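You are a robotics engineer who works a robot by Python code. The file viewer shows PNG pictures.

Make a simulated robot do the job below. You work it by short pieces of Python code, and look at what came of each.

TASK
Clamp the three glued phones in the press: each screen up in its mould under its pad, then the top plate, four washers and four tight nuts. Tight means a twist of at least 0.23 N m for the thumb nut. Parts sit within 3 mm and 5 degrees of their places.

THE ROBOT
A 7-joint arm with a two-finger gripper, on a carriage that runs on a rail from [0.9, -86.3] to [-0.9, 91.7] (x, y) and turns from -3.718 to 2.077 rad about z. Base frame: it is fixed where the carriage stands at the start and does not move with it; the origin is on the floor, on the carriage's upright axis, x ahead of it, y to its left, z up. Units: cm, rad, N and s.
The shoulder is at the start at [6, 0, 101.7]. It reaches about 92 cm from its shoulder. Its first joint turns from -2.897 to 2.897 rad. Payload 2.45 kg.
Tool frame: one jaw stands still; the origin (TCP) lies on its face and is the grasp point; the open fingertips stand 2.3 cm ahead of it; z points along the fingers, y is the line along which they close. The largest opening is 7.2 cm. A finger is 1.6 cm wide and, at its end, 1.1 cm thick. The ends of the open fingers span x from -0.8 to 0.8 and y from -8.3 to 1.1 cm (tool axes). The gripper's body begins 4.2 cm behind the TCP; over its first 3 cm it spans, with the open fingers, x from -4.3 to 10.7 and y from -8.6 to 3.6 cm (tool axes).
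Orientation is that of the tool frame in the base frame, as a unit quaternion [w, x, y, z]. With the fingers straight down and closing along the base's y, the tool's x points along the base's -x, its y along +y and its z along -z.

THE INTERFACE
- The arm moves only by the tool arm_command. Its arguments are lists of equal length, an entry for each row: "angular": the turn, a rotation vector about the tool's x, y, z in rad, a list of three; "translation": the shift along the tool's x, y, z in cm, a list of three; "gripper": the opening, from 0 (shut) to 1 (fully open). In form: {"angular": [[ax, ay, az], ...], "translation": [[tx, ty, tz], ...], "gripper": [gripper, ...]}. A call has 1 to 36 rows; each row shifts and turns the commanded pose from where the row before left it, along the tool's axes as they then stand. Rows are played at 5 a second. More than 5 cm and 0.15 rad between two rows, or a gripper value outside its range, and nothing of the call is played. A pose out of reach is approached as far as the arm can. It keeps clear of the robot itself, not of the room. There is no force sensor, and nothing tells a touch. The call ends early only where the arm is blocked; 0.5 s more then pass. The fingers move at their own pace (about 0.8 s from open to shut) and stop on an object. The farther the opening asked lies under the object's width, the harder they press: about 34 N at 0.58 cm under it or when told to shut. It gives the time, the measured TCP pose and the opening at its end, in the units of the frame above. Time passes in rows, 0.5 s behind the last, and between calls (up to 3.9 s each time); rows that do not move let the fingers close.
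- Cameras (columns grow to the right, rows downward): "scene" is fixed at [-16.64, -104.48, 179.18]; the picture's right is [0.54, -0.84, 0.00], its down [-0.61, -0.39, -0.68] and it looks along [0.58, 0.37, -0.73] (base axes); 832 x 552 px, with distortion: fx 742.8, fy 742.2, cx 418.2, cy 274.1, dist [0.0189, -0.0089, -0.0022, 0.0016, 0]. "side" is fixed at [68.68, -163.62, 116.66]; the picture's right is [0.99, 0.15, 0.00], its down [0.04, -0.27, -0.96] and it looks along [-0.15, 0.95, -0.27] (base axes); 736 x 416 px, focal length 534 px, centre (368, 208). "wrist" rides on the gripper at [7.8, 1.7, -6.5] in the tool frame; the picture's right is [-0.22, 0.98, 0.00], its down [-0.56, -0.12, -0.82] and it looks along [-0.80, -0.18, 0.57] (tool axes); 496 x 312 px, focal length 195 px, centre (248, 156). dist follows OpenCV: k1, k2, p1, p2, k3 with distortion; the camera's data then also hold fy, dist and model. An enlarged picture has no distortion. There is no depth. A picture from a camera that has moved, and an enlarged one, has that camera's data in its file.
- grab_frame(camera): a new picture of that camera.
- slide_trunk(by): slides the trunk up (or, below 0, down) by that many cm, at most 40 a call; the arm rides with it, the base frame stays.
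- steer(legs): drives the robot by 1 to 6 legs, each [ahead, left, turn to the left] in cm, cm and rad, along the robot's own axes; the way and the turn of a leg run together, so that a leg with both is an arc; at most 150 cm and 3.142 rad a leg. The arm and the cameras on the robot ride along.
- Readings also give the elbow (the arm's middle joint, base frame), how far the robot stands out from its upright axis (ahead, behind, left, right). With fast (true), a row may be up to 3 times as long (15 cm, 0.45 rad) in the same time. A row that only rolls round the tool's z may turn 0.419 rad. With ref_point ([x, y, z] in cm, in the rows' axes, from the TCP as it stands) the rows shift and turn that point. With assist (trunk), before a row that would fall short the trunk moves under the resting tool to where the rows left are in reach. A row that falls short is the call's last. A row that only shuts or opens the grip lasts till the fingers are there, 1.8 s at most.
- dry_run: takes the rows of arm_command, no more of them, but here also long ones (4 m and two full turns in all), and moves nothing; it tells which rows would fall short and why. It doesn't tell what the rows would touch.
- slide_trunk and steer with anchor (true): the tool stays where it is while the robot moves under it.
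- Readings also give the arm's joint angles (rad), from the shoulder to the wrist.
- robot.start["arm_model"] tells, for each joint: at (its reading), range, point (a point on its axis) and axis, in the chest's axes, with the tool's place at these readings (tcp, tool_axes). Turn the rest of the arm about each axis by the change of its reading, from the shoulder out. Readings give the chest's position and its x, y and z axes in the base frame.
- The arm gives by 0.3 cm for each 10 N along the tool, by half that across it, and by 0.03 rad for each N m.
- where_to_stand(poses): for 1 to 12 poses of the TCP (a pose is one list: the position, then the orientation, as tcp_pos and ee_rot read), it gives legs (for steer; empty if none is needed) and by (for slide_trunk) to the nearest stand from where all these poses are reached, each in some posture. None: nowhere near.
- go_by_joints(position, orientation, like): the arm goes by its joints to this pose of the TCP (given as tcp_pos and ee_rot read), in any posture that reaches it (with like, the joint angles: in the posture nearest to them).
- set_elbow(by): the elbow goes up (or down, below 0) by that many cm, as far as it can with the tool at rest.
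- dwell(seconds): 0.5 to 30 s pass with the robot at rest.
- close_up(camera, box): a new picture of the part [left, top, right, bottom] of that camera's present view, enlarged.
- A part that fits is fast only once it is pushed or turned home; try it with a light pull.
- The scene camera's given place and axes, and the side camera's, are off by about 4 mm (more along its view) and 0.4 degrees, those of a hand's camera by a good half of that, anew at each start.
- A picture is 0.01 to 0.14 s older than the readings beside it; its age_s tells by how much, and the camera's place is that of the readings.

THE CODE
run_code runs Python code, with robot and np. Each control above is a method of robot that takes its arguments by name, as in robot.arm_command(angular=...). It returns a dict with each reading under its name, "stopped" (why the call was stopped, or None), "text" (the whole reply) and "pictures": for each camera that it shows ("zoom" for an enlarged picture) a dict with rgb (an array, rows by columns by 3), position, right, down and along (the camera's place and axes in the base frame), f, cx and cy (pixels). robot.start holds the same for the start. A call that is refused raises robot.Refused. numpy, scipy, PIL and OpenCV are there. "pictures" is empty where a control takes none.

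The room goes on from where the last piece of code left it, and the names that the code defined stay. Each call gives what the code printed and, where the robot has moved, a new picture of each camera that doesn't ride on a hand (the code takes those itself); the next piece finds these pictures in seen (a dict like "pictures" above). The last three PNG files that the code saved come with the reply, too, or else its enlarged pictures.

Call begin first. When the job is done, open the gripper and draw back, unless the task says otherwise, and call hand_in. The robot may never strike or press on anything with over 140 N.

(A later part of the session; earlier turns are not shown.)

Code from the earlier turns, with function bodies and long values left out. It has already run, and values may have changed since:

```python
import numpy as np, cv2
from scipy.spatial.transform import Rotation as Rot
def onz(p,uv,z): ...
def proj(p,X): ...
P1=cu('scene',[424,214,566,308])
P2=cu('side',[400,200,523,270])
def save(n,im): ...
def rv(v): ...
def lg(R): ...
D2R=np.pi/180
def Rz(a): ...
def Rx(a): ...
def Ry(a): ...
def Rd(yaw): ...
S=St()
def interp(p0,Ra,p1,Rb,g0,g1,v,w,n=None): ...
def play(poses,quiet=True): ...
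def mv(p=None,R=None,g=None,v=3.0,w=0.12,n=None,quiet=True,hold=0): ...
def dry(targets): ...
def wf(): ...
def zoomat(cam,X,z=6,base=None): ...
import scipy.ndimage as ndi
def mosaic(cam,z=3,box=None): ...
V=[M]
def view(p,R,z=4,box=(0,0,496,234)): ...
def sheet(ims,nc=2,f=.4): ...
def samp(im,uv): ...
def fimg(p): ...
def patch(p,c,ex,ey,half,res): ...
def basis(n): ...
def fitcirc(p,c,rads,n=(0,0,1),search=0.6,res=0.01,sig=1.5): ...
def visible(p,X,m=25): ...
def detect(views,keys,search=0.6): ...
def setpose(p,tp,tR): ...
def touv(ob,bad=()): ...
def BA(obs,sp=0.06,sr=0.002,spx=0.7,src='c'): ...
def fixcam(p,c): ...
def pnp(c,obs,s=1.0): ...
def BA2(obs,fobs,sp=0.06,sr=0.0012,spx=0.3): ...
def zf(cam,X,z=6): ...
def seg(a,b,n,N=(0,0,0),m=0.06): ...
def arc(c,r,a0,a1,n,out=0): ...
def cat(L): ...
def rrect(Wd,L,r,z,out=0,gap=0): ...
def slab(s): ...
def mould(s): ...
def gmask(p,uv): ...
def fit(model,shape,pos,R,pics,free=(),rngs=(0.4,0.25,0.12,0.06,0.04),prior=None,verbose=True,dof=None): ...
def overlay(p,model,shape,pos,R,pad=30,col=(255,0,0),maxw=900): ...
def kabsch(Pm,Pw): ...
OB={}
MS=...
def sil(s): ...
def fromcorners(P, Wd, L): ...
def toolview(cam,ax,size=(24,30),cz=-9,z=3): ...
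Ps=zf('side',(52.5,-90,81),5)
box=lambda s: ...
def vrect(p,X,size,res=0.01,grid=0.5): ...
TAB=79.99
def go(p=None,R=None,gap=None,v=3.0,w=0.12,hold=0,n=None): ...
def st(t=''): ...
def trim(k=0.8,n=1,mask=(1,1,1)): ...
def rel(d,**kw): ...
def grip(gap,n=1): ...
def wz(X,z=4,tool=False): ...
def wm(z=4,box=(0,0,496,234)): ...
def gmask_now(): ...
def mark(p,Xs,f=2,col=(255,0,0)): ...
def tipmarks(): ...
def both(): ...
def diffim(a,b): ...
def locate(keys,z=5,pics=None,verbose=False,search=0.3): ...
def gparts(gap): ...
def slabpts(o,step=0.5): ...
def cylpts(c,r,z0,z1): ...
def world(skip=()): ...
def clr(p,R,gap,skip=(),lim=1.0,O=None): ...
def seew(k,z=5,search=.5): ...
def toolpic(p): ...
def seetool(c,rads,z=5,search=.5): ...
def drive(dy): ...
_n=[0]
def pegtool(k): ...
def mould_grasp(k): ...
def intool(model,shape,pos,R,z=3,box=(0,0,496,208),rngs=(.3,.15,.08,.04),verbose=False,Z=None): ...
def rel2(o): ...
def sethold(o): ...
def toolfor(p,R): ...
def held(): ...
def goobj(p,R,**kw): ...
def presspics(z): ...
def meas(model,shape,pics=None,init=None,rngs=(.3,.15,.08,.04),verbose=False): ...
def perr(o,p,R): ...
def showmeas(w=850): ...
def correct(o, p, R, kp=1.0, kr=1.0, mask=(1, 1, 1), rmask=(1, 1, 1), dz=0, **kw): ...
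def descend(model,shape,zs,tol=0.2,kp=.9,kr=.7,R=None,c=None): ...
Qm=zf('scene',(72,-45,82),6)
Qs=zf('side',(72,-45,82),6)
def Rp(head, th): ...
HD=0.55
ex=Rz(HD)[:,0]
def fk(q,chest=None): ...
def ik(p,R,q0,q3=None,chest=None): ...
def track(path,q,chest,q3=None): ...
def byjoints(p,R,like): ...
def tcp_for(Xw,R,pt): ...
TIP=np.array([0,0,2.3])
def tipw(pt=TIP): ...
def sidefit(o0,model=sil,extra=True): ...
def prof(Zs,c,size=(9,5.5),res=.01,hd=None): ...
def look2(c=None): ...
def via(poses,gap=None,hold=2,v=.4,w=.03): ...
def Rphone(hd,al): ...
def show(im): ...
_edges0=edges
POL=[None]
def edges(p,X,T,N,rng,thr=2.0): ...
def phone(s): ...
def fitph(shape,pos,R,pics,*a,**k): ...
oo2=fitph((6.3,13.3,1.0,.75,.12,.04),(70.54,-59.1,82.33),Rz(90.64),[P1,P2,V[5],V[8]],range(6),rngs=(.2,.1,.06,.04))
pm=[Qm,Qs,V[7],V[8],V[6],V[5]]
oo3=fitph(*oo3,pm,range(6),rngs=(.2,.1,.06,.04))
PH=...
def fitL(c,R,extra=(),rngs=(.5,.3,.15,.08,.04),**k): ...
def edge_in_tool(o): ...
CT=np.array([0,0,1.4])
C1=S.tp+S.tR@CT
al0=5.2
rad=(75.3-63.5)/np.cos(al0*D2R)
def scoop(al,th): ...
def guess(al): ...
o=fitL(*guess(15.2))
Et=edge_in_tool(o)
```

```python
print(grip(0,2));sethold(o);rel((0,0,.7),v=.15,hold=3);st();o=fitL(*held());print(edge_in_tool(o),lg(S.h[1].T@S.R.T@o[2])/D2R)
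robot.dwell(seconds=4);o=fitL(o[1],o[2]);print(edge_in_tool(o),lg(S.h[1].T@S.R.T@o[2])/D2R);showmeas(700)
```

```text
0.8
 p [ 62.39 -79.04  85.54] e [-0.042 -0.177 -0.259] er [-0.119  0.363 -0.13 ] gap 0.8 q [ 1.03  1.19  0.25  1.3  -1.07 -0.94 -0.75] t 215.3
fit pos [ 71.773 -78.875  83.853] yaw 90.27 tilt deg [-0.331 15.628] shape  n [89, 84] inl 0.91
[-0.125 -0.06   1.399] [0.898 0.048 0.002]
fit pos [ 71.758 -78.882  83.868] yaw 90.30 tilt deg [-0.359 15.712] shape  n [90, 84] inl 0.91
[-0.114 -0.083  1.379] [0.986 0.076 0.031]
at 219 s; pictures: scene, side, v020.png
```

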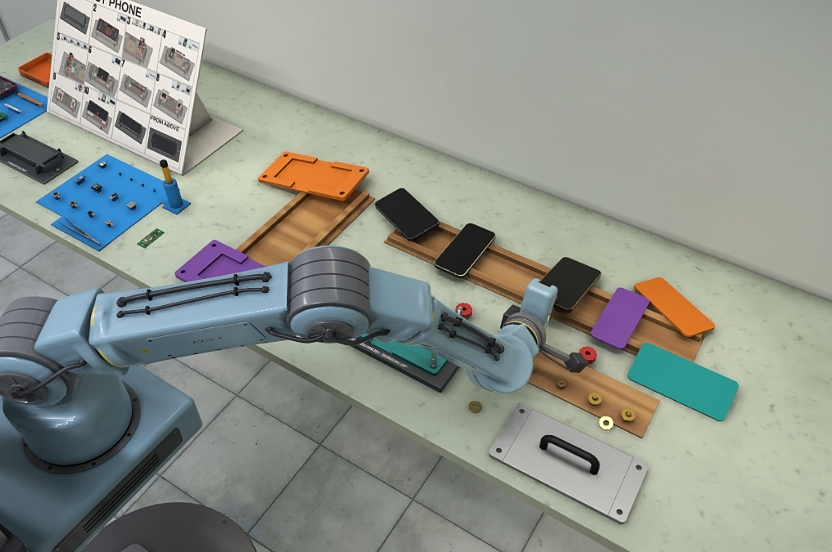

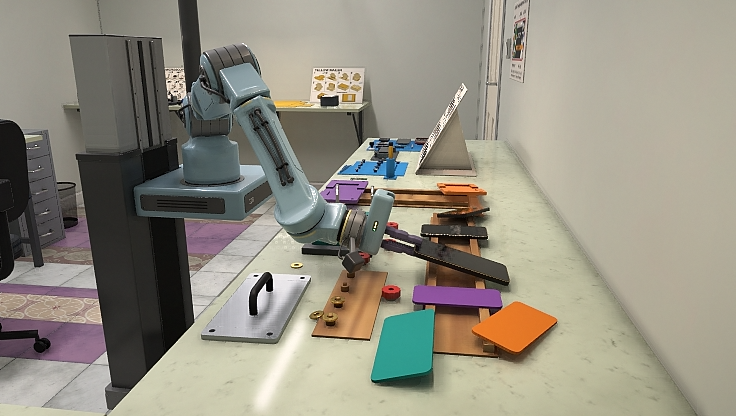

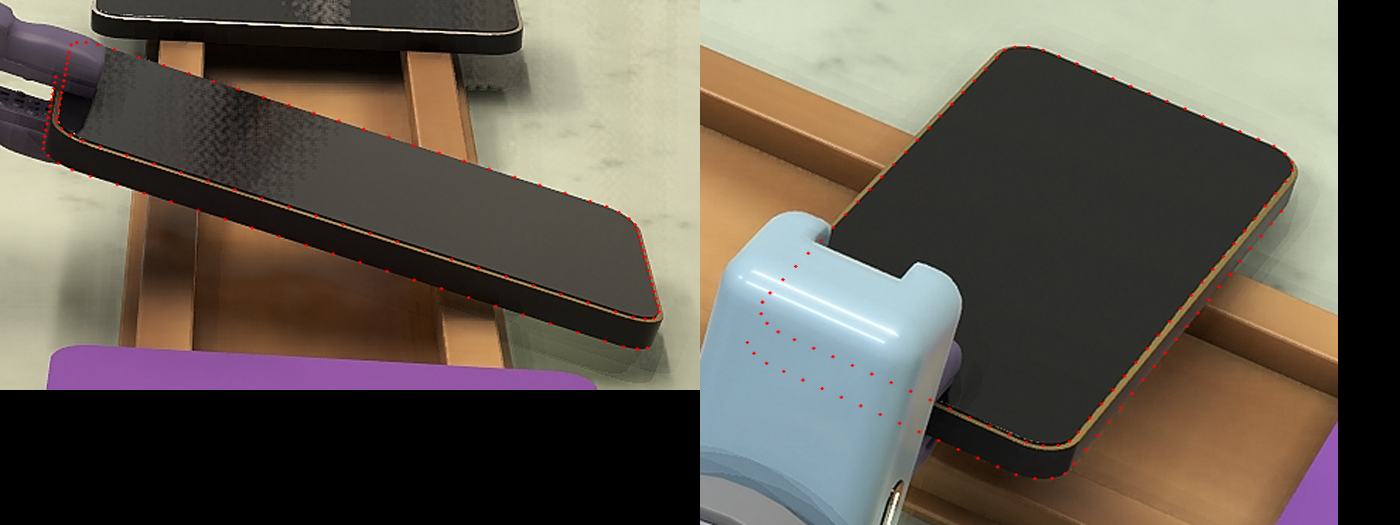

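```python
def smooth(p,R,v=1.2,w=.045,hold=2,gap=None):
    p1,R1=np.array(p,float)+S.off,S.offR@R;d=lg(S.cR.T@R1);n=int(np.ceil(1.5*max(np.linalg.norm(p1-S.cp)/v,np.linalg.norm(d)/w)))+1
    g=S.g if gap is None else gap/7.22;ts=np.arange(1,n+1)/n;ts=ts*ts*(3-2*ts)
    ps=[(S.cp+(p1-S.cp)*t,S.cR@rv(d*t),g) for t in ts];S.tp,S.tR=np.array(p,float),R.copy()
    for i in range(0,len(ps),34): play(ps[i:i+34]+([ps[-1]]*hold if i+34>=len(ps) else []))
sethold(o)
smooth(S.tp+[0,0,7],Rp(HD,22),v=.8);st()
smooth((60,-77,100),Rp(HD,26));st();o=fitL(*held());print(edge_in_tool(o),lg(S.h[1].T@S.R.T@o[2])/D2R)
print(dry([((55,-63,100),Rp(-45,26)),((48.5,-50,100),Rp(-89.36,26)),((48.5,-50,89),Rp(-89.36,24)),((48.5,-49.5,84.5),Rp(-89.36,26)),((48.5,-49.5,84.8),Rp(-89.36,70))]))
smooth((55,-63,100),Rp(-45,26));st()
smooth((48.5,-49,100),Rp(-89.36,24));st();print(S.r['elbow'])
o=fitL(*held());print(edge_in_tool(o),lg(S.h[1].T@S.R.T@o[2])/D2R);showmeas(700)
```

```text
p [ 62.48 -79.02  92.68] e [ 0.048 -0.157 -0.119] er [ 0.021 -0.166 -0.146] gap 0.8 q [ 0.98  1.03  0.17  1.34 -1.24 -0.85 -0.52] t 222.8
 p [ 60.17 -77.15  99.97] e [ 0.17 -0.15 -0.03] er [-0.137 -0.166  0.129] gap 0.8 q [ 0.96  0.84  0.12  1.45 -1.37 -0.84 -0.35] t 225.5
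fit pos [ 68.928 -76.963  96.405] yaw 90.62 tilt deg [-0.539 25.457] shape  n [88, 80] inl 0.80
[-0.106  0.184  1.34 ] [ 0.195 -0.017  0.044]
every row is in reach
 p [ 55.06 -63.03  99.73] e [ 0.06 -0.03 -0.27] er [-0.092  0.036  0.152] gap 0.8 q [ 0.24  0.56 -0.34  2.12  0.44 -0.7  -1.34] t 231.6
 p [ 48.58 -48.93  99.85] e [ 0.08  0.07 -0.15] er [ 0.24  -0.009  0.186] gap 0.8 q [-0.45  0.63 -0.64  2.14  2.15 -0.98 -1.91] t 237.5
[31.29, -21.42, 132.7]
fit pos [ 48.776 -57.929  96.555] yaw 0.64 tilt deg [23.975  0.386] shape  n [117, 88] inl 0.86
[-0.097  0.108  1.463] [ 0.145 -0.08  -0.067]
at 238 s; pictures: scene, side, v021.png
```

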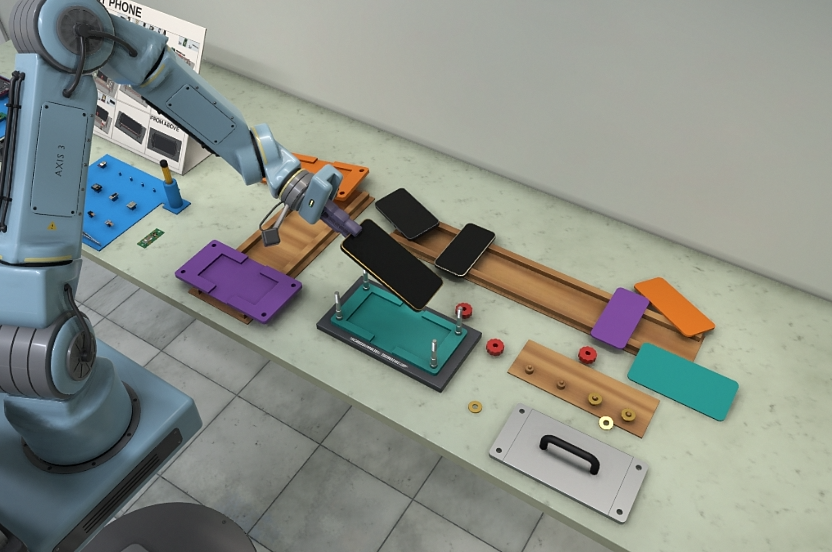

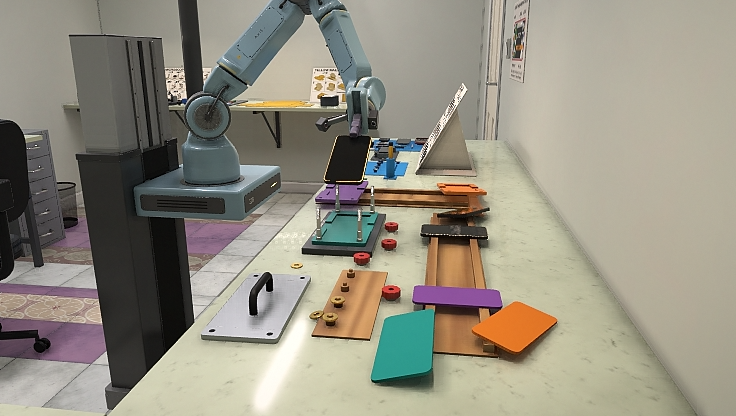

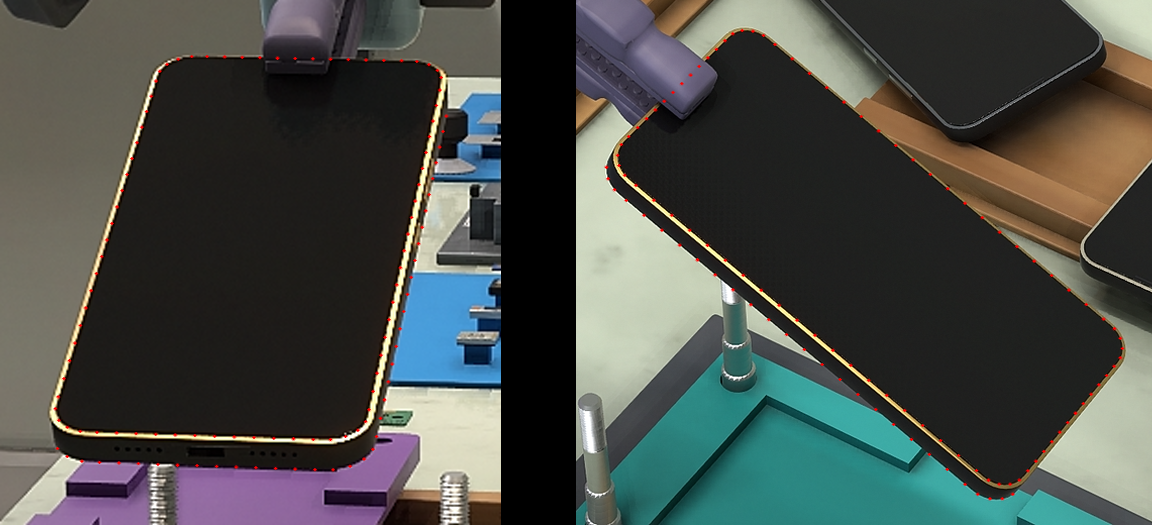

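```python
sethold(o);MC,MR=OB['mt'][1],Rz(.65)
FE=np.array([0,-8.09,-.87]);NE=np.array([0,8.09,-.87])
def Lpose(al,gapy,h):
    R=MR@Rx(al);return MC+MR@np.array([0,-8.15+gapy,-.495+h])-R@FE,R
def Lrep(o):
    f=MR.T@(o[1]+o[2]@FE-MC)+[0,8.15,.495];n=MR.T@(o[1]+o[2]@NE-MC)+[0,-8.15,.495];e=Rot.from_matrix(MR.T@o[2]).as_euler('ZXY',degrees=True)
    print('far',f,'near',n,'yaw,pitch,roll',e);return f,n,e
def fitLP(c,R,**k): return fitph(PH['L'],c,R,[zf('side',c,6),zf('scene',c,5.5)],**{'rngs':(.3,.15,.08,.04),'verbose':False,**k})
p,R=Lpose(24,.8,4);smooth(*toolfor(p,R));o=fitLP(*held());Lrep(o)
for h in (2,1.1,.8):
    p,R=Lpose(24,.8,h);correct(o,p,R,kp=.9,kr=.7);o=fitLP(*held());Lrep(o)
print(clr(S.p,S.R,.8,skip=['hL']));showmeas(700)
```

```text
far [0.096 0.881 3.799] near [ 0.103 -0.673 10.458] yaw,pitch,roll [-0.029 24.303  0.029]
far [0.008 0.788 2.247] near [ 0.029 -0.728  8.822] yaw,pitch,roll [-0.082 23.977  0.168]
far [0.021 0.777 1.137] near [ 0.02  -0.728  7.685] yaw,pitch,roll [ 0.005 23.872 -0.105]
far [-0.063  0.712  0.892] near [-0.073 -0.789  7.432] yaw,pitch,roll [ 0.038 23.84  -0.097]
{}
at 244 s; pictures: scene, side, v022.png
```

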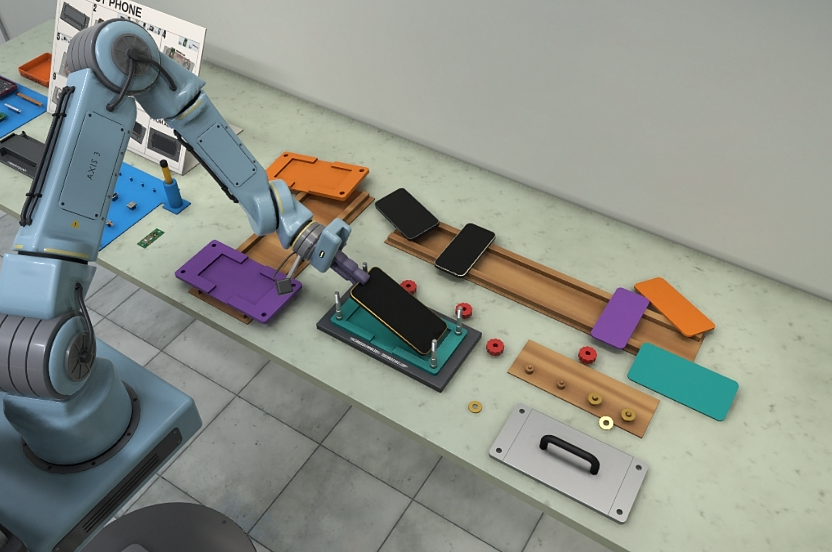

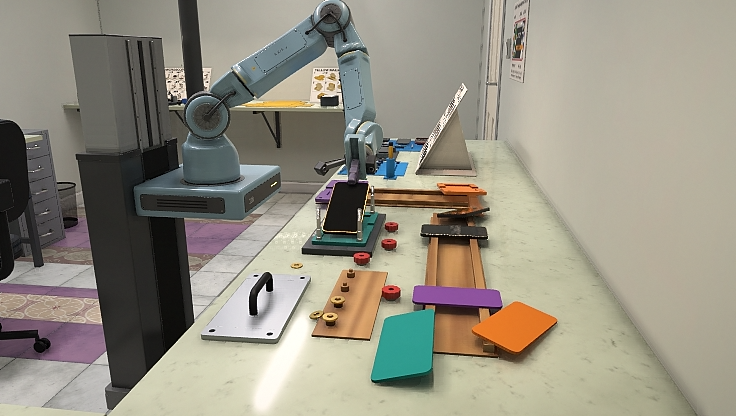

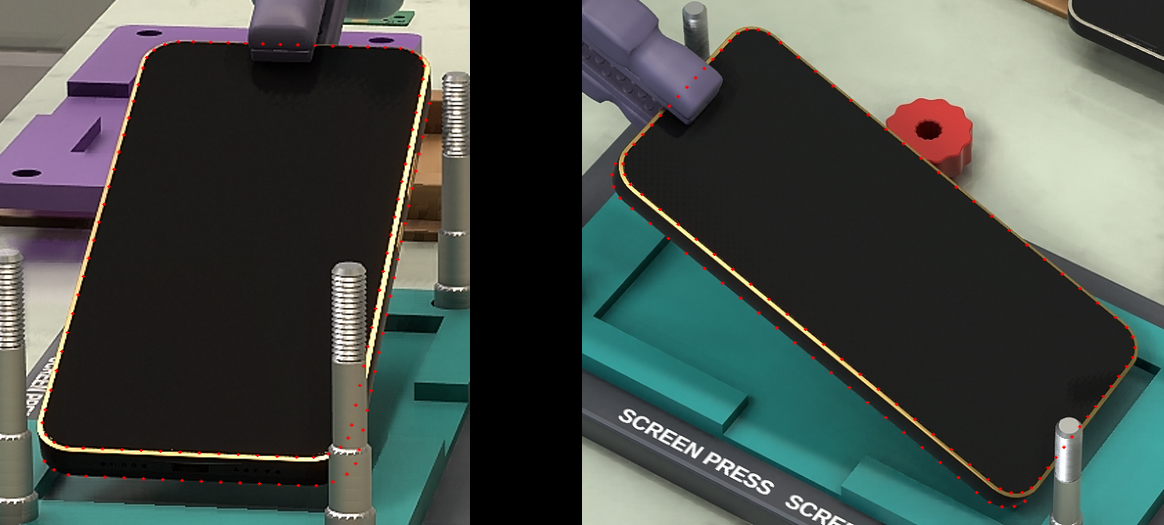

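```python
for gy,h in ((.7,.55),(.6,.3),(.5,.08),(.32,-.02)):
    p,R=Lpose(24,gy,h);correct(o,p,R,kp=.8,kr=.4,v=.15);o=fitLP(*held());f,n,e=Lrep(o)
    if f[2]-h>.2: print('halt');break
print(edge_in_tool(o));showmeas(700)
```

```text
far [-0.011  0.73   0.608] near [-0.015 -0.772  7.15 ] yaw,pitch,roll [ 0.017 23.849 -0.127]
far [0.051 0.662 0.352] near [ 0.047 -0.875  6.975] yaw,pitch,roll [ 0.018 24.162 -0.13 ]
far [0.018 0.631 0.068] near [ 0.014 -0.909  6.696] yaw,pitch,roll [ 0.016 24.184 -0.144]
far [ 0.033  0.32  -0.   ] near [ 0.039 -1.201  6.585] yaw,pitch,roll [-0.025 24.017 -0.123]
[-0.07   0.004  1.445]
at 247 s; pictures: scene, side, v023.png
```

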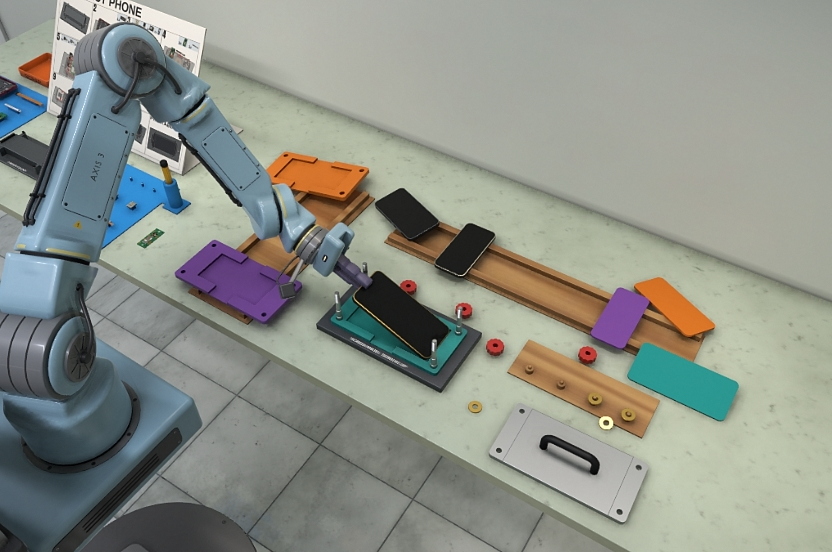

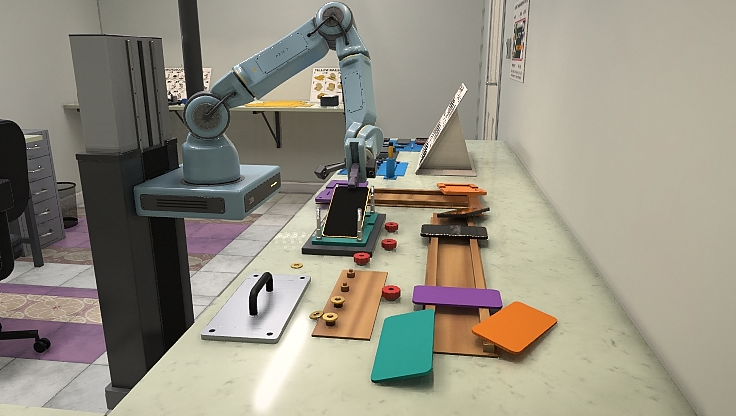

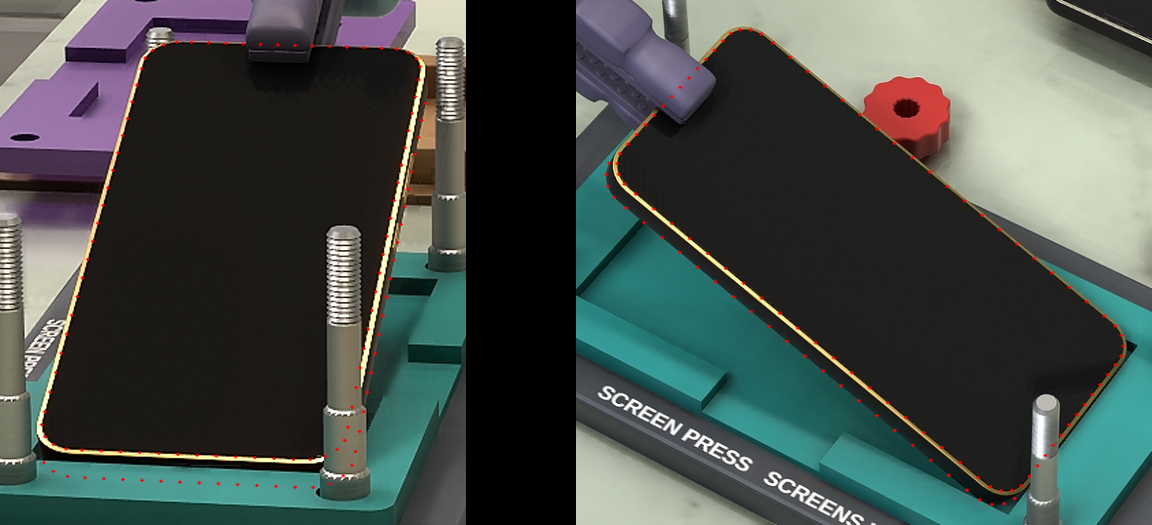

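```python
HP=-89.35
def tippose(ty,tz,th,x=0.0):
    R=Rp(HP,th);return tcp_for(MC+MR@np.array([x,8.15+ty,-.495+tz]),R,TIP),R
def edge_yz(al): return -16.3+max(.5*np.tan(al*D2R),0)+16.18*np.cos(al*D2R),16.18*np.sin(al*D2R)
def onarc(al,d,th=24):
    y,z=edge_yz(al);return tippose(y-d*np.cos(th*D2R),z-d*np.sin(th*D2R),th,X0)
X0=0
for a in [(-1.5,1.2,24),(-1.2,1.3,35),(-.9,1.3,45),(-.7,1.2,55),(-.5,1.1,65),(.3,1,65),(.3,3,65)]: print(a,clr(*tippose(*a),7.2,skip=['hL','mt','base'],lim=1))
# make the target frame agree with what the pictures show now
Et=edge_in_tool(o);f,n,e=Lrep(o);cur=tippose(n[1]-.85*np.cos(24*D2R),n[2]-.85*np.sin(24*D2R),24)
print('reframe',S.tp-cur[0],lg(S.tR@cur[1].T)/D2R)
S.off=S.cp-cur[0];S.offR=S.cR@cur[1].T;S.tp,S.tR=cur
grip(1.3,3);o=fitLP(o[1],o[2]);Lrep(o)
via([onarc(24,1.4)],v=.12);o=fitLP(o[1],o[2]);Lrep(o);print(edge_in_tool(o))
via([onarc(a,1.4) for a in np.arange(23,15.9,-1)],gap=2.5,v=.3);o=fitLP(*Lpose(16,.15,0));Lrep(o);print(edge_in_tool(o));st();showmeas(700)
```

```text
(-1.5, 1.2, 24) {}
(-1.2, 1.3, 35) {}
(-0.9, 1.3, 45) {}
(-0.7, 1.2, 55) {'s1:box': 0.9}
(-0.5, 1.1, 65) {'s1:box': 0.76}
(0.3, 1, 65) {}
(0.3, 3, 65) {}
far [ 0.033  0.32  -0.   ] near [ 0.039 -1.201  6.585] yaw,pitch,roll [-0.025 24.017 -0.123]
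reframe [-0.217 -0.061  0.287] [-0.619 -0.024  0.28 ]
far [0.034 0.32  0.   ] near [ 0.029 -1.2    6.584] yaw,pitch,roll [ 0.017 24.013 -0.077]
far [0.047 0.195 0.002] near [ 0.01  -1.337  6.612] yaw,pitch,roll [ 0.144 24.114 -0.126]
[0.001 0.066 0.955]
far [ 0.044  0.123 -0.   ] near [-0.004 -0.625  4.463] yaw,pitch,roll [ 0.174 16.015 -0.128]
[-0.009  0.026  0.87 ]
 p [ 48.43 -50.47  86.51] e [-0.015 -0.056  0.007] er [-0.585 -0.172  0.142] gap 2.49 q [-0.4   0.98 -0.61  2.13  1.96 -0.79 -1.57] t 252.2
at 252 s; pictures: scene, side, v024.png
```

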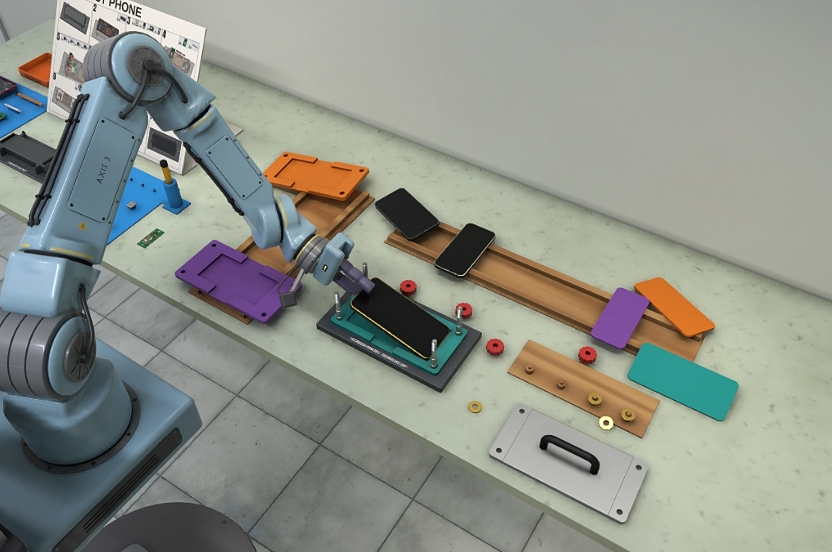

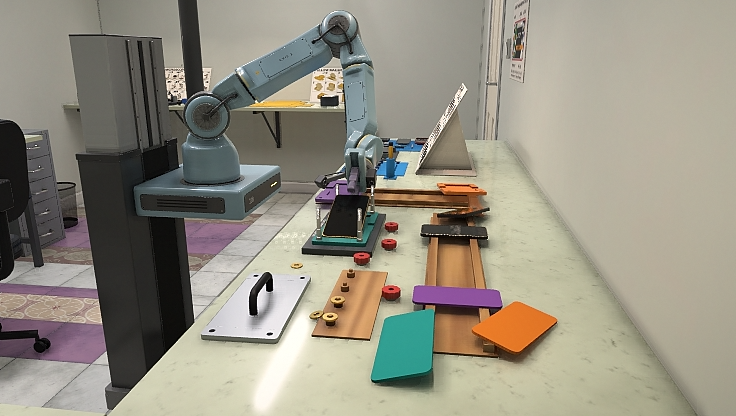

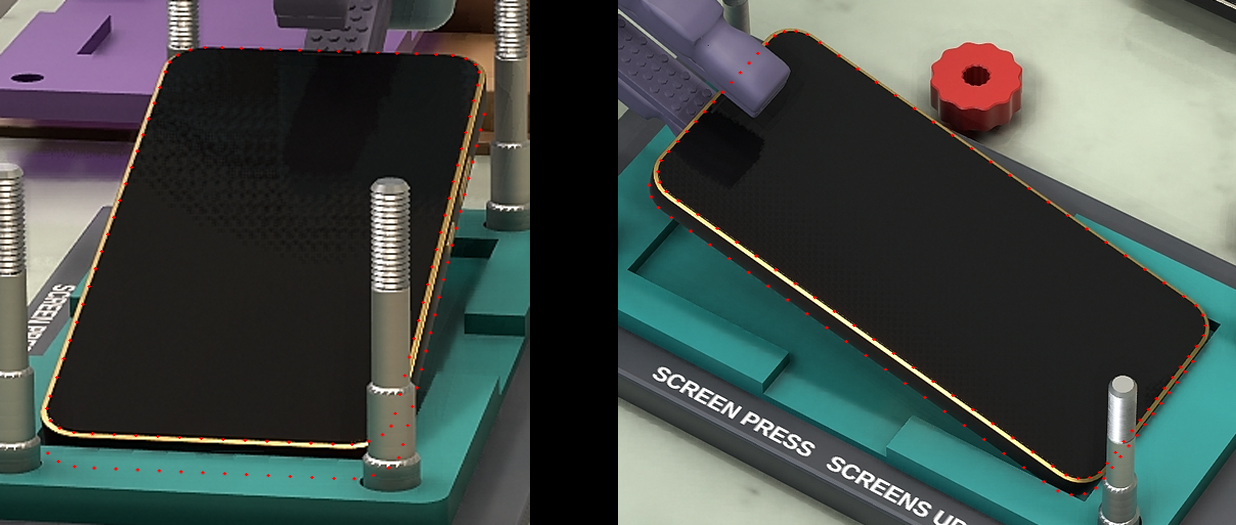

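```python
via([onarc(a,1.4) for a in np.arange(15,6.9,-1)],gap=5,v=.25);o=fitLP(*Lpose(7,.06,0));Lrep(o);print(edge_in_tool(o));st()
im1=overlay(S.pics[1],phone,*o,maxw=700)
via([tippose(*a) for a in [(-1.2,1.32,35),(-.9,1.32,45)]],gap=7.2,v=.2,w=.025);o=fitLP(*Lpose(7,.06,0));Lrep(o);print(edge_in_tool(o));st()
show(sheet([im1,zf('scene',MC+[0,6,1],6)],2,1))
```

```text
far [ 0.035  0.029 -0.004] near [-0.017 -0.203  1.895] yaw,pitch,roll [ 0.184  6.739 -0.08 ]
[-0.021  0.016  0.864]
 p [ 48.4  -50.05  83.93] e [-0.04  -0.06  -0.085] er [-0.585 -0.172  0.142] gap 4.98 q [-0.41  1.04 -0.59  2.11  1.95 -0.78 -1.52] t 256.3
far [ 0.035  0.031 -0.002] near [-0.026 -0.216  2.021] yaw,pitch,roll [ 0.218  7.184 -0.072]
[-0.028  0.028  1.132]
 p [ 48.38 -50.06  84.51] e [-0.059 -0.153 -0.114] er [-0.644 -0.27   0.204] gap 7.21 q [-0.2   0.83 -0.44  2.13  1.94 -0.56 -1.82] t 259.8
at 260 s; pictures: scene, side, v025.png
```

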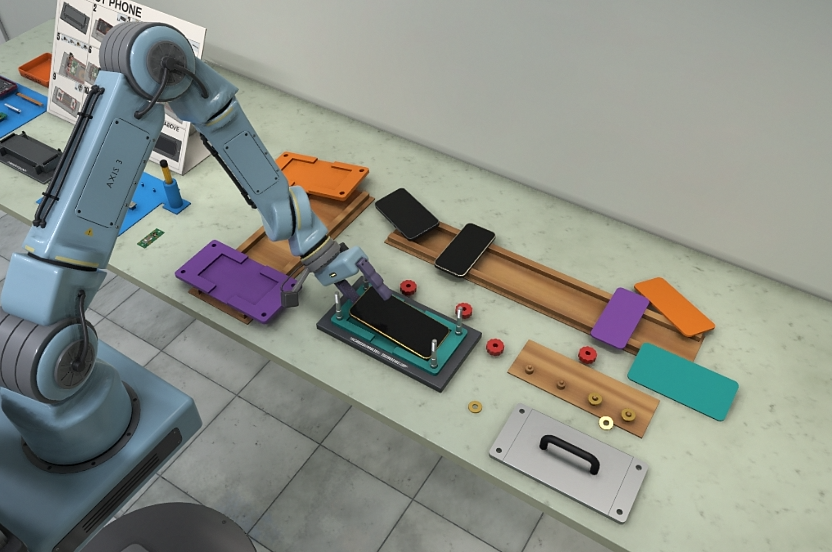

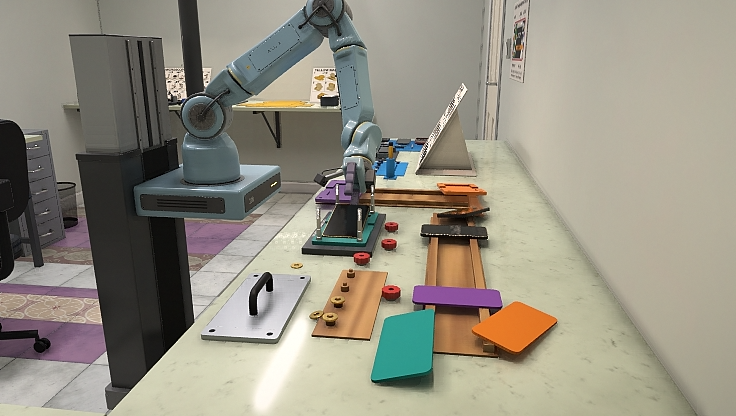

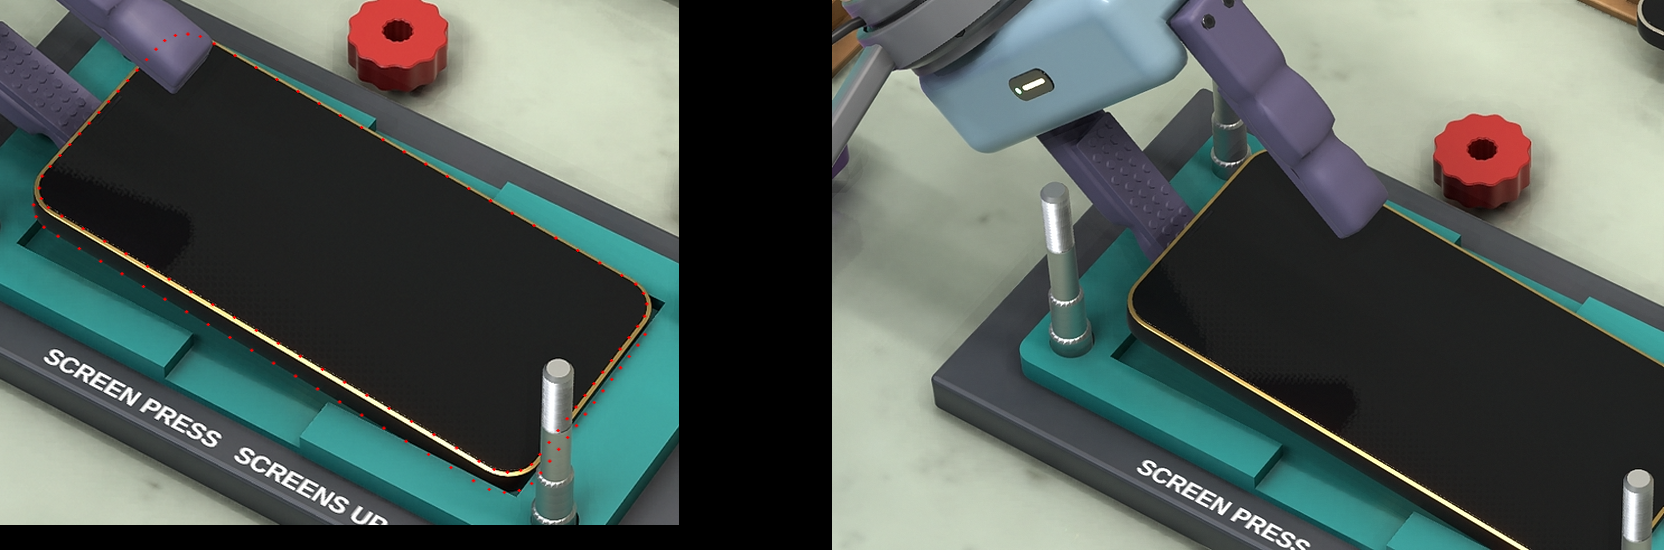

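```python
via([tippose(*a) for a in [(-.6,1.3,55),(-.32,1.15,65)]],v=.2,w=.025);o=fitLP(*Lpose(6,.03,0));Lrep(o);print(edge_in_tool(o));st()
via([tippose(-.12,1.05,65)],v=.06);o=fitLP(*Lpose(4.5,.03,0),rngs=(.5,.3,.15,.08,.04));Lrep(o);print(edge_in_tool(o))
via([tippose(.35,1.05,65)],v=.06,hold=3);o=fitLP(*Lpose(0.5,.03,0),rngs=(.5,.3,.15,.08,.04));Lrep(o);showmeas(800)
```

```text
far [ 0.045  0.019 -0.004] near [-0.034 -0.169  1.47 ] yaw,pitch,roll [ 0.281  5.227 -0.013]
[-0.001  0.105  1.772]
 p [ 48.4  -50.13  84.79] e [-0.04  -0.149 -0.122] er [-0.653 -0.191  0.096] gap 7.21 q [ 0.17  0.7  -0.12  2.1   2.22 -0.48 -2.31] t 263.1
far [ 0.042  0.009 -0.023] near [-0.072 -0.148  1.059] yaw,pitch,roll [ 0.403  3.836 -0.033]
[-0.155 -0.05   2.124]
far [ 0.058  0.028 -0.021] near [ 0.021 -0.092 -0.043] yaw,pitch,roll [ 0.128 -0.079 -0.011]
at 267 s; pictures: scene, side, v026.png
```

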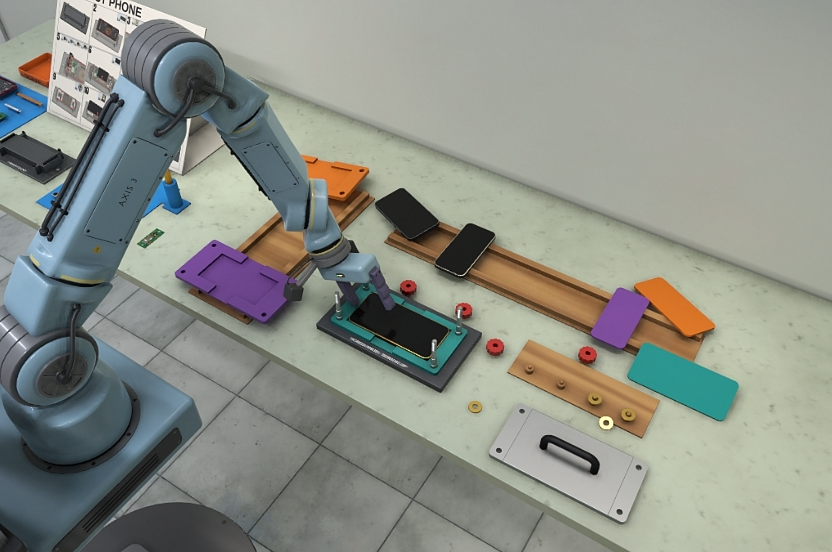

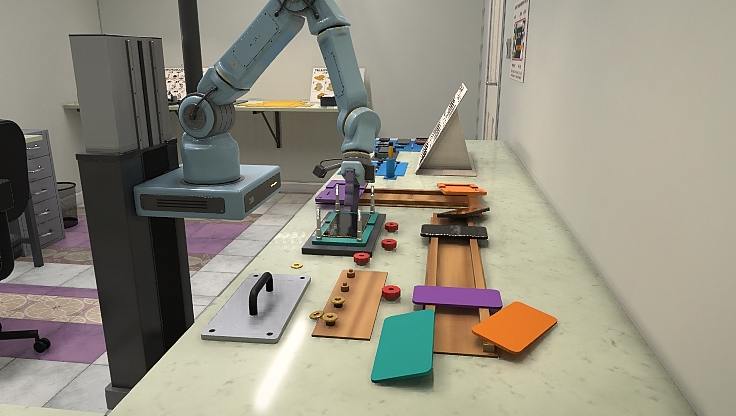

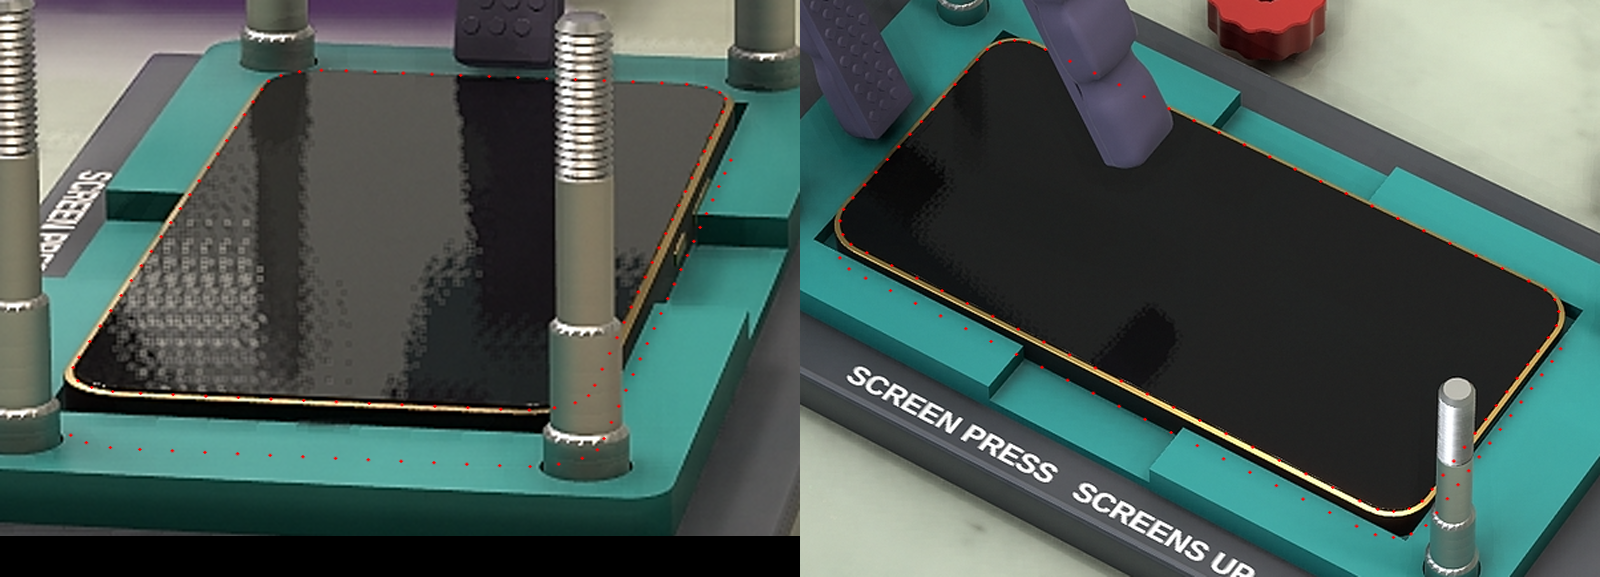

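```python
OB['hL']=o
via([tippose(.8,3.5,60)],v=.5,hold=0);rel((0,1,8),v=1.5);go((50,-50,112),Rp(HP,55));st()
q,e=ik(np.array([52,-55,110.]),Rd(-60),np.array([.7,.4,.3,1.7,-.4,1.2,.7]),0.3);print(q,e)
byjoints((52,-55,110),Rd(-60),q)
OB['mt']=meas(mould,MS['t'],init=OB['mt'][1:],verbose=True);OB['hL']=fitLP(*OB['hL'][1:],verbose=True)
drive(-47);st()
```

```text
p [ 49.78 -49.92 112.04] e [-0.22  0.08  0.04] er [-0.529  0.089  0.403] gap 7.21 q [ 0.18  0.26 -0.01  1.84  2.75 -1.2  -2.64] t 271.5
[ 0.695  0.442  0.3    1.534 -0.537  1.403  0.277] 3.768582707514363e-06
None
 p [ 51.99 -55.1  109.94] e [0. 0. 0.] er [0. 0. 0.] gap 7.21 q [ 0.65  0.44  0.25  1.53 -0.51  1.4   0.26] t 278.5
fit pos [ 48.588 -58.788  82.177] yaw 0.60 tilt deg [-0.012 -0.005] shape  n [255, 239] inl 0.77
fit pos [ 48.58  -58.813  82.533] yaw 0.79 tilt deg [-0.069  0.002] shape  n [90, 94] inl 0.89
carriage [0.77, -77.66, -0.001] [0.76, -77.76, 101.64] None
 p [  52.6  -101.98  110.07] e [0. 0. 0.] er [0. 0. 0.] gap 7.21 q [ 0.65  0.44  0.25  1.54 -0.51  1.4   0.26] t 282.0
at 282 s; pictures: scene, side, 615_zoom.png, 616_zoom.png, 617_zoom.png
```

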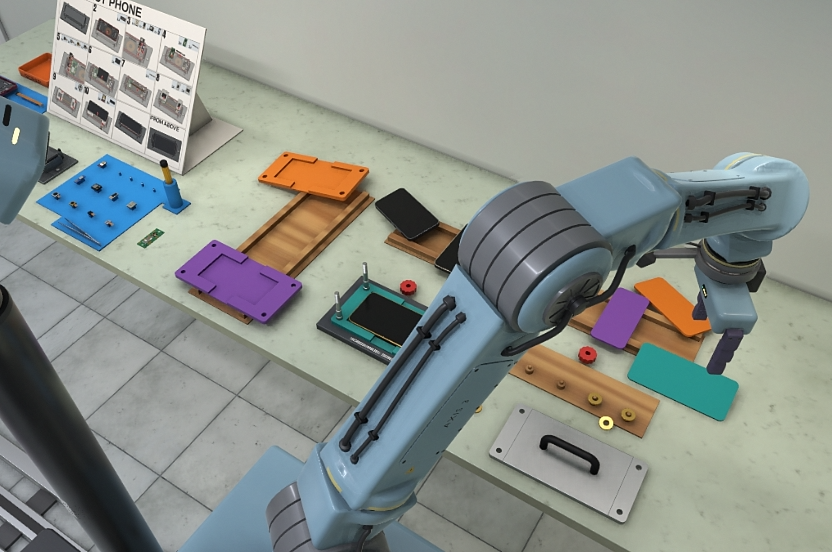

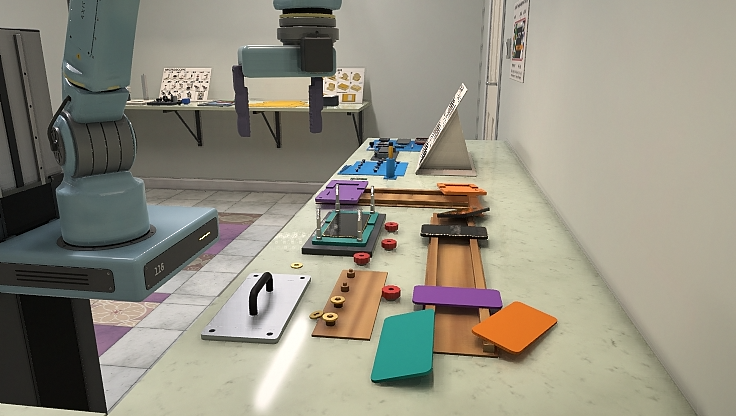

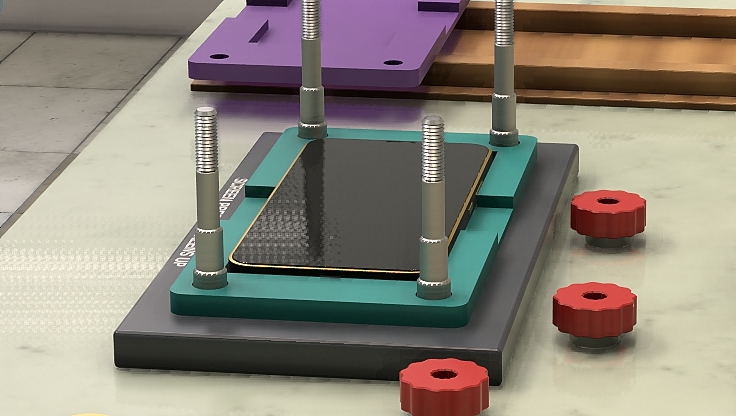

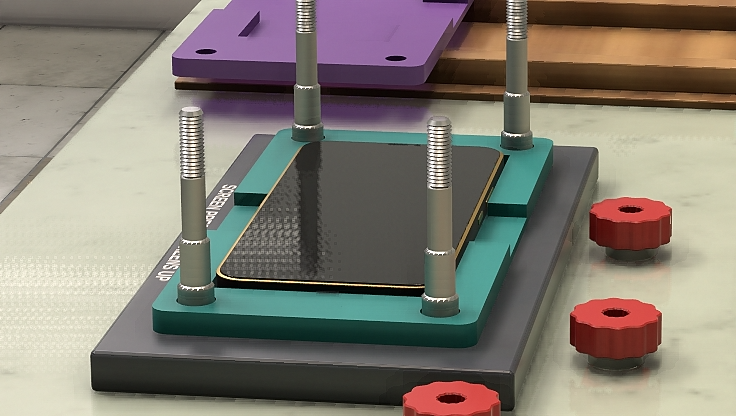

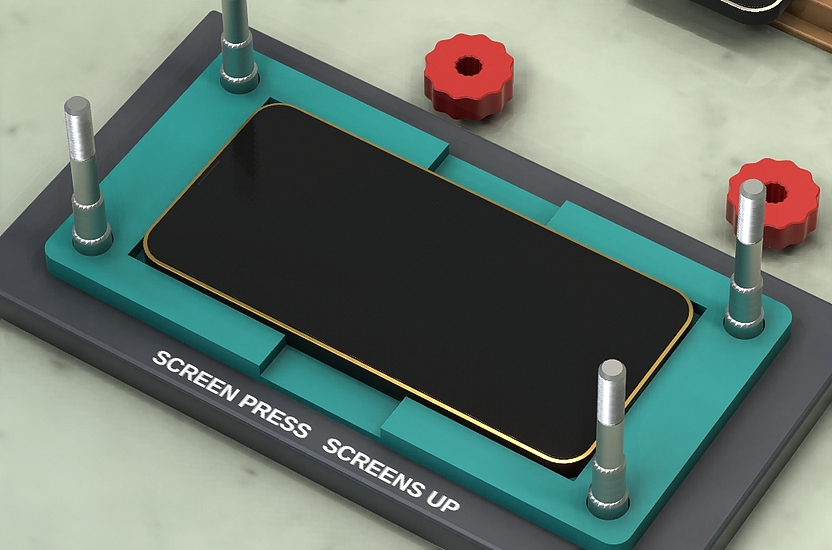

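```python
PD={'t':np.array([7.3,15.8,.92,.4]),'o':np.array([6.7,14.4,.92,.4]),'p':np.array([6.0,13.0,.92,.4])}
def fitpad(k,c,R,cams=('side','scene'),extra=(),rngs=(.3,.15,.08,.04),**kw):
    S.pics=[zf(cam,c,3.2 if cam=='side' and c[1]<-85 else 5.5) for cam in cams]+list(extra);S.model=slab
    S.o=fit(slab,PD[k],c,R,S.pics,rngs=rngs,**kw);return S.o
o=OB['dt']=fitpad('t',*OB['dt'][1:])
Zs=S.pics[0];print('board corner',onz(Ps,(1381-832,415),80.3),onz(V[10],(633+1050,423+250),80.3),onz(V[10],(440+1050,523+250),80.3))
low=o[1]+o[2]@np.array([-3.65,0,0]);print(low)
R=Rd(.5);pg=np.array([low[0]-.8-.35,-102.75,TAB+2.3+.08])
print(clr(pg,R,0,skip=['dt']))
go(pg+[0,0,12],R,gap=0);go(pg+[0,0,1.2],v=1.2,hold=2);st();trim(.7);st()
Z=wm(2.5,(0,0,496,240));o2=fit(slab,PD['t'],*o[1:],[Z]);print('low edge in tool',S.R.T@(o2[1]+o2[2]@np.array([-3.65,0,0])-S.p))
show(sheet([overlay(Z,slab,*o2,maxw=900),zf('side',pg,3.5)],2,1))
```

```text
fit pos [  64.351 -102.775   81.358] yaw 0.46 tilt deg [  0.134 -15.568] shape  n [100, 104] inl 0.96
board corner [  59.653 -100.439   80.3  ] [  59.498 -101.126   80.3  ] [  51.684 -101.217   80.3  ]
[  60.839 -102.803   80.366]
{'board:fix': 0.65, 'table:fix': 0.08, 'table:mov': 0.08}
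 p [  59.52 -102.68   83.48] e [-0.169  0.07  -0.09 ] er [ 0.114  0.115 -0.271] gap 0.02 q [ 0.66  0.94  0.38  1.52 -0.68  0.89 -0.35] t 287.1
 p [  59.66 -102.59   83.46] e [-0.029  0.16  -0.11 ] er [-0.     0.115  0.188] gap 0.02 q [ 0.66  0.94  0.38  1.52 -0.68  0.9  -0.36] t 287.8
Traceback (most recent call last):
  File "code68", line 12, in <module>
    Z=wm(2.5,(0,0,496,240));o2=fit(slab,PD['t'],*o[1:],[Z]);print('low edge in tool',S.R.T@(o2[1]+o2[2]@np.array([-3.65,0,0])-S.p))
  File "code27", line 21, in wm
    p=mosaic('wrist',z,box);p['gm']=gmask_now();return setpose(p,S.p,S.R)
  File "code13", line 10, in mosaic
    tiles=[cu(cam,[l0+i*bw,t0+j*bh,l0+(i+1)*bw,t0+(j+1)*bh]) for j in range(ny) for i in range(nx)]
           ~~^^^^^^^^^^^^^^^^^^^^^^^^^^^^^^^^^^^^^^^^^^^^^^^
  File "code3", line 32, in cu
    return robot.close_up(camera=cam,box=[float(b) for b in box])['pictures']['zoom']
           ~~~~~~~~~~~~~~^^^^^^^^^^^^^^^^^^^^^^^^^^^^^^^^^^^^^^^^
Refused: -99.20000000000005 is not a number from 0 to 496
at 288 s; pictures: scene, side, 621_zoom.png, 622_zoom.png
```

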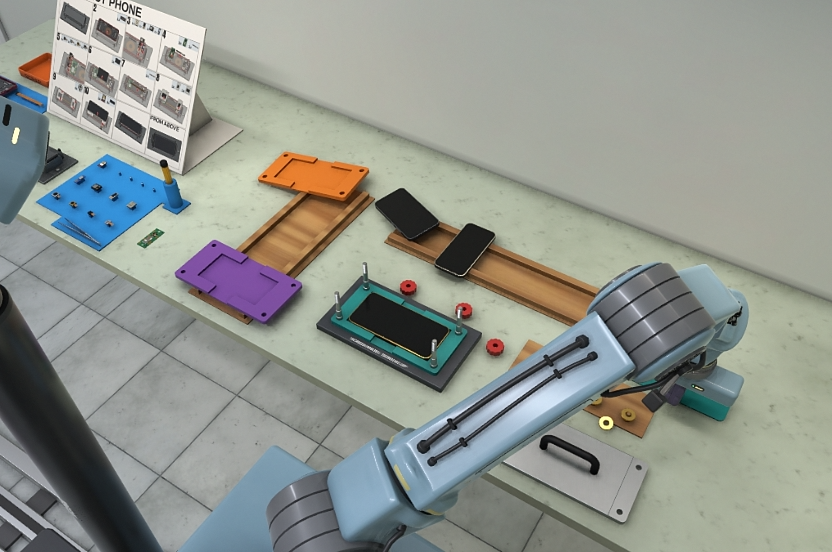

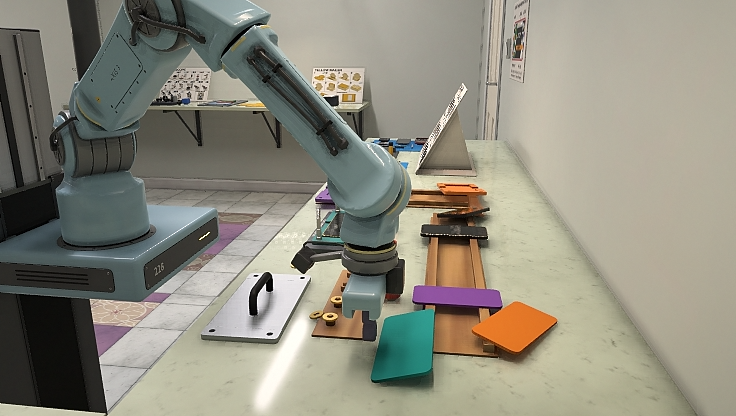

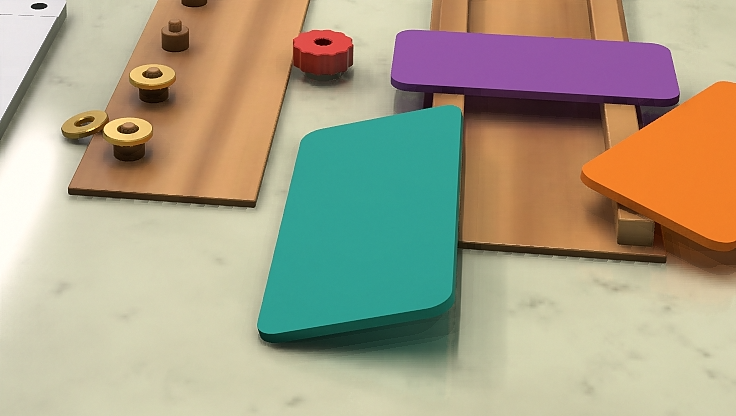

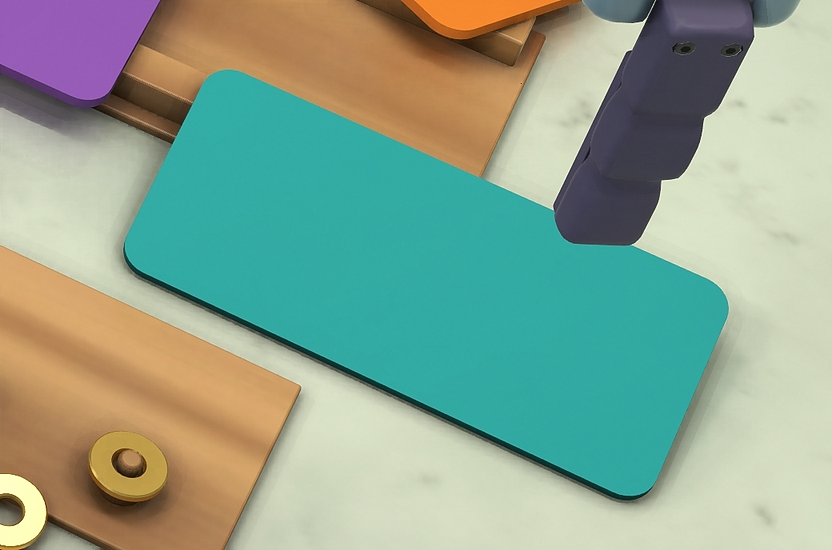

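```python
Z=wm(2,(0,0,496,312));o2=fit(slab,PD['t'],*o[1:],[Z]);print('low edge in tool',S.R.T@(o2[1]+o2[2]@np.array([-3.65,0,0])-S.p))
rel((0,-.3,-1.05),v=.3,hold=2);st()
rel((.35+.6,0,0),v=.12,hold=2);st()
o=fitpad('t',o[1]+[.6,0,.12],Ry(-17.5)@Rz(.5),cams=('side',),extra=[wm(2,(0,0,496,312))]);showmeas(700)
```

```text
fit pos [  64.281 -102.701   81.153] yaw 0.49 tilt deg [  0.163 -15.574] shape  n [82] inl 0.99
low edge in tool [-1.114 -0.154  3.297]
 p [  59.81 -102.87   82.51] e [ 0.121  0.18  -0.01 ] er [-0.     0.115  0.188] gap 0.02 q [ 0.66  0.96  0.37  1.51 -0.68  0.88 -0.35] t 289.1
 p [  60.57 -102.87   82.7 ] e [-0.069  0.18   0.18 ] er [-0.001  0.229  0.188] gap 0.02 q [ 0.65  0.98  0.37  1.47 -0.68  0.91 -0.37] t 291.2
fit pos [  64.987 -102.693   81.416] yaw 0.91 tilt deg [  0.277 -17.591] shape  n [100, 55] inl 0.72
at 291 s; pictures: scene, side, v027.png
```

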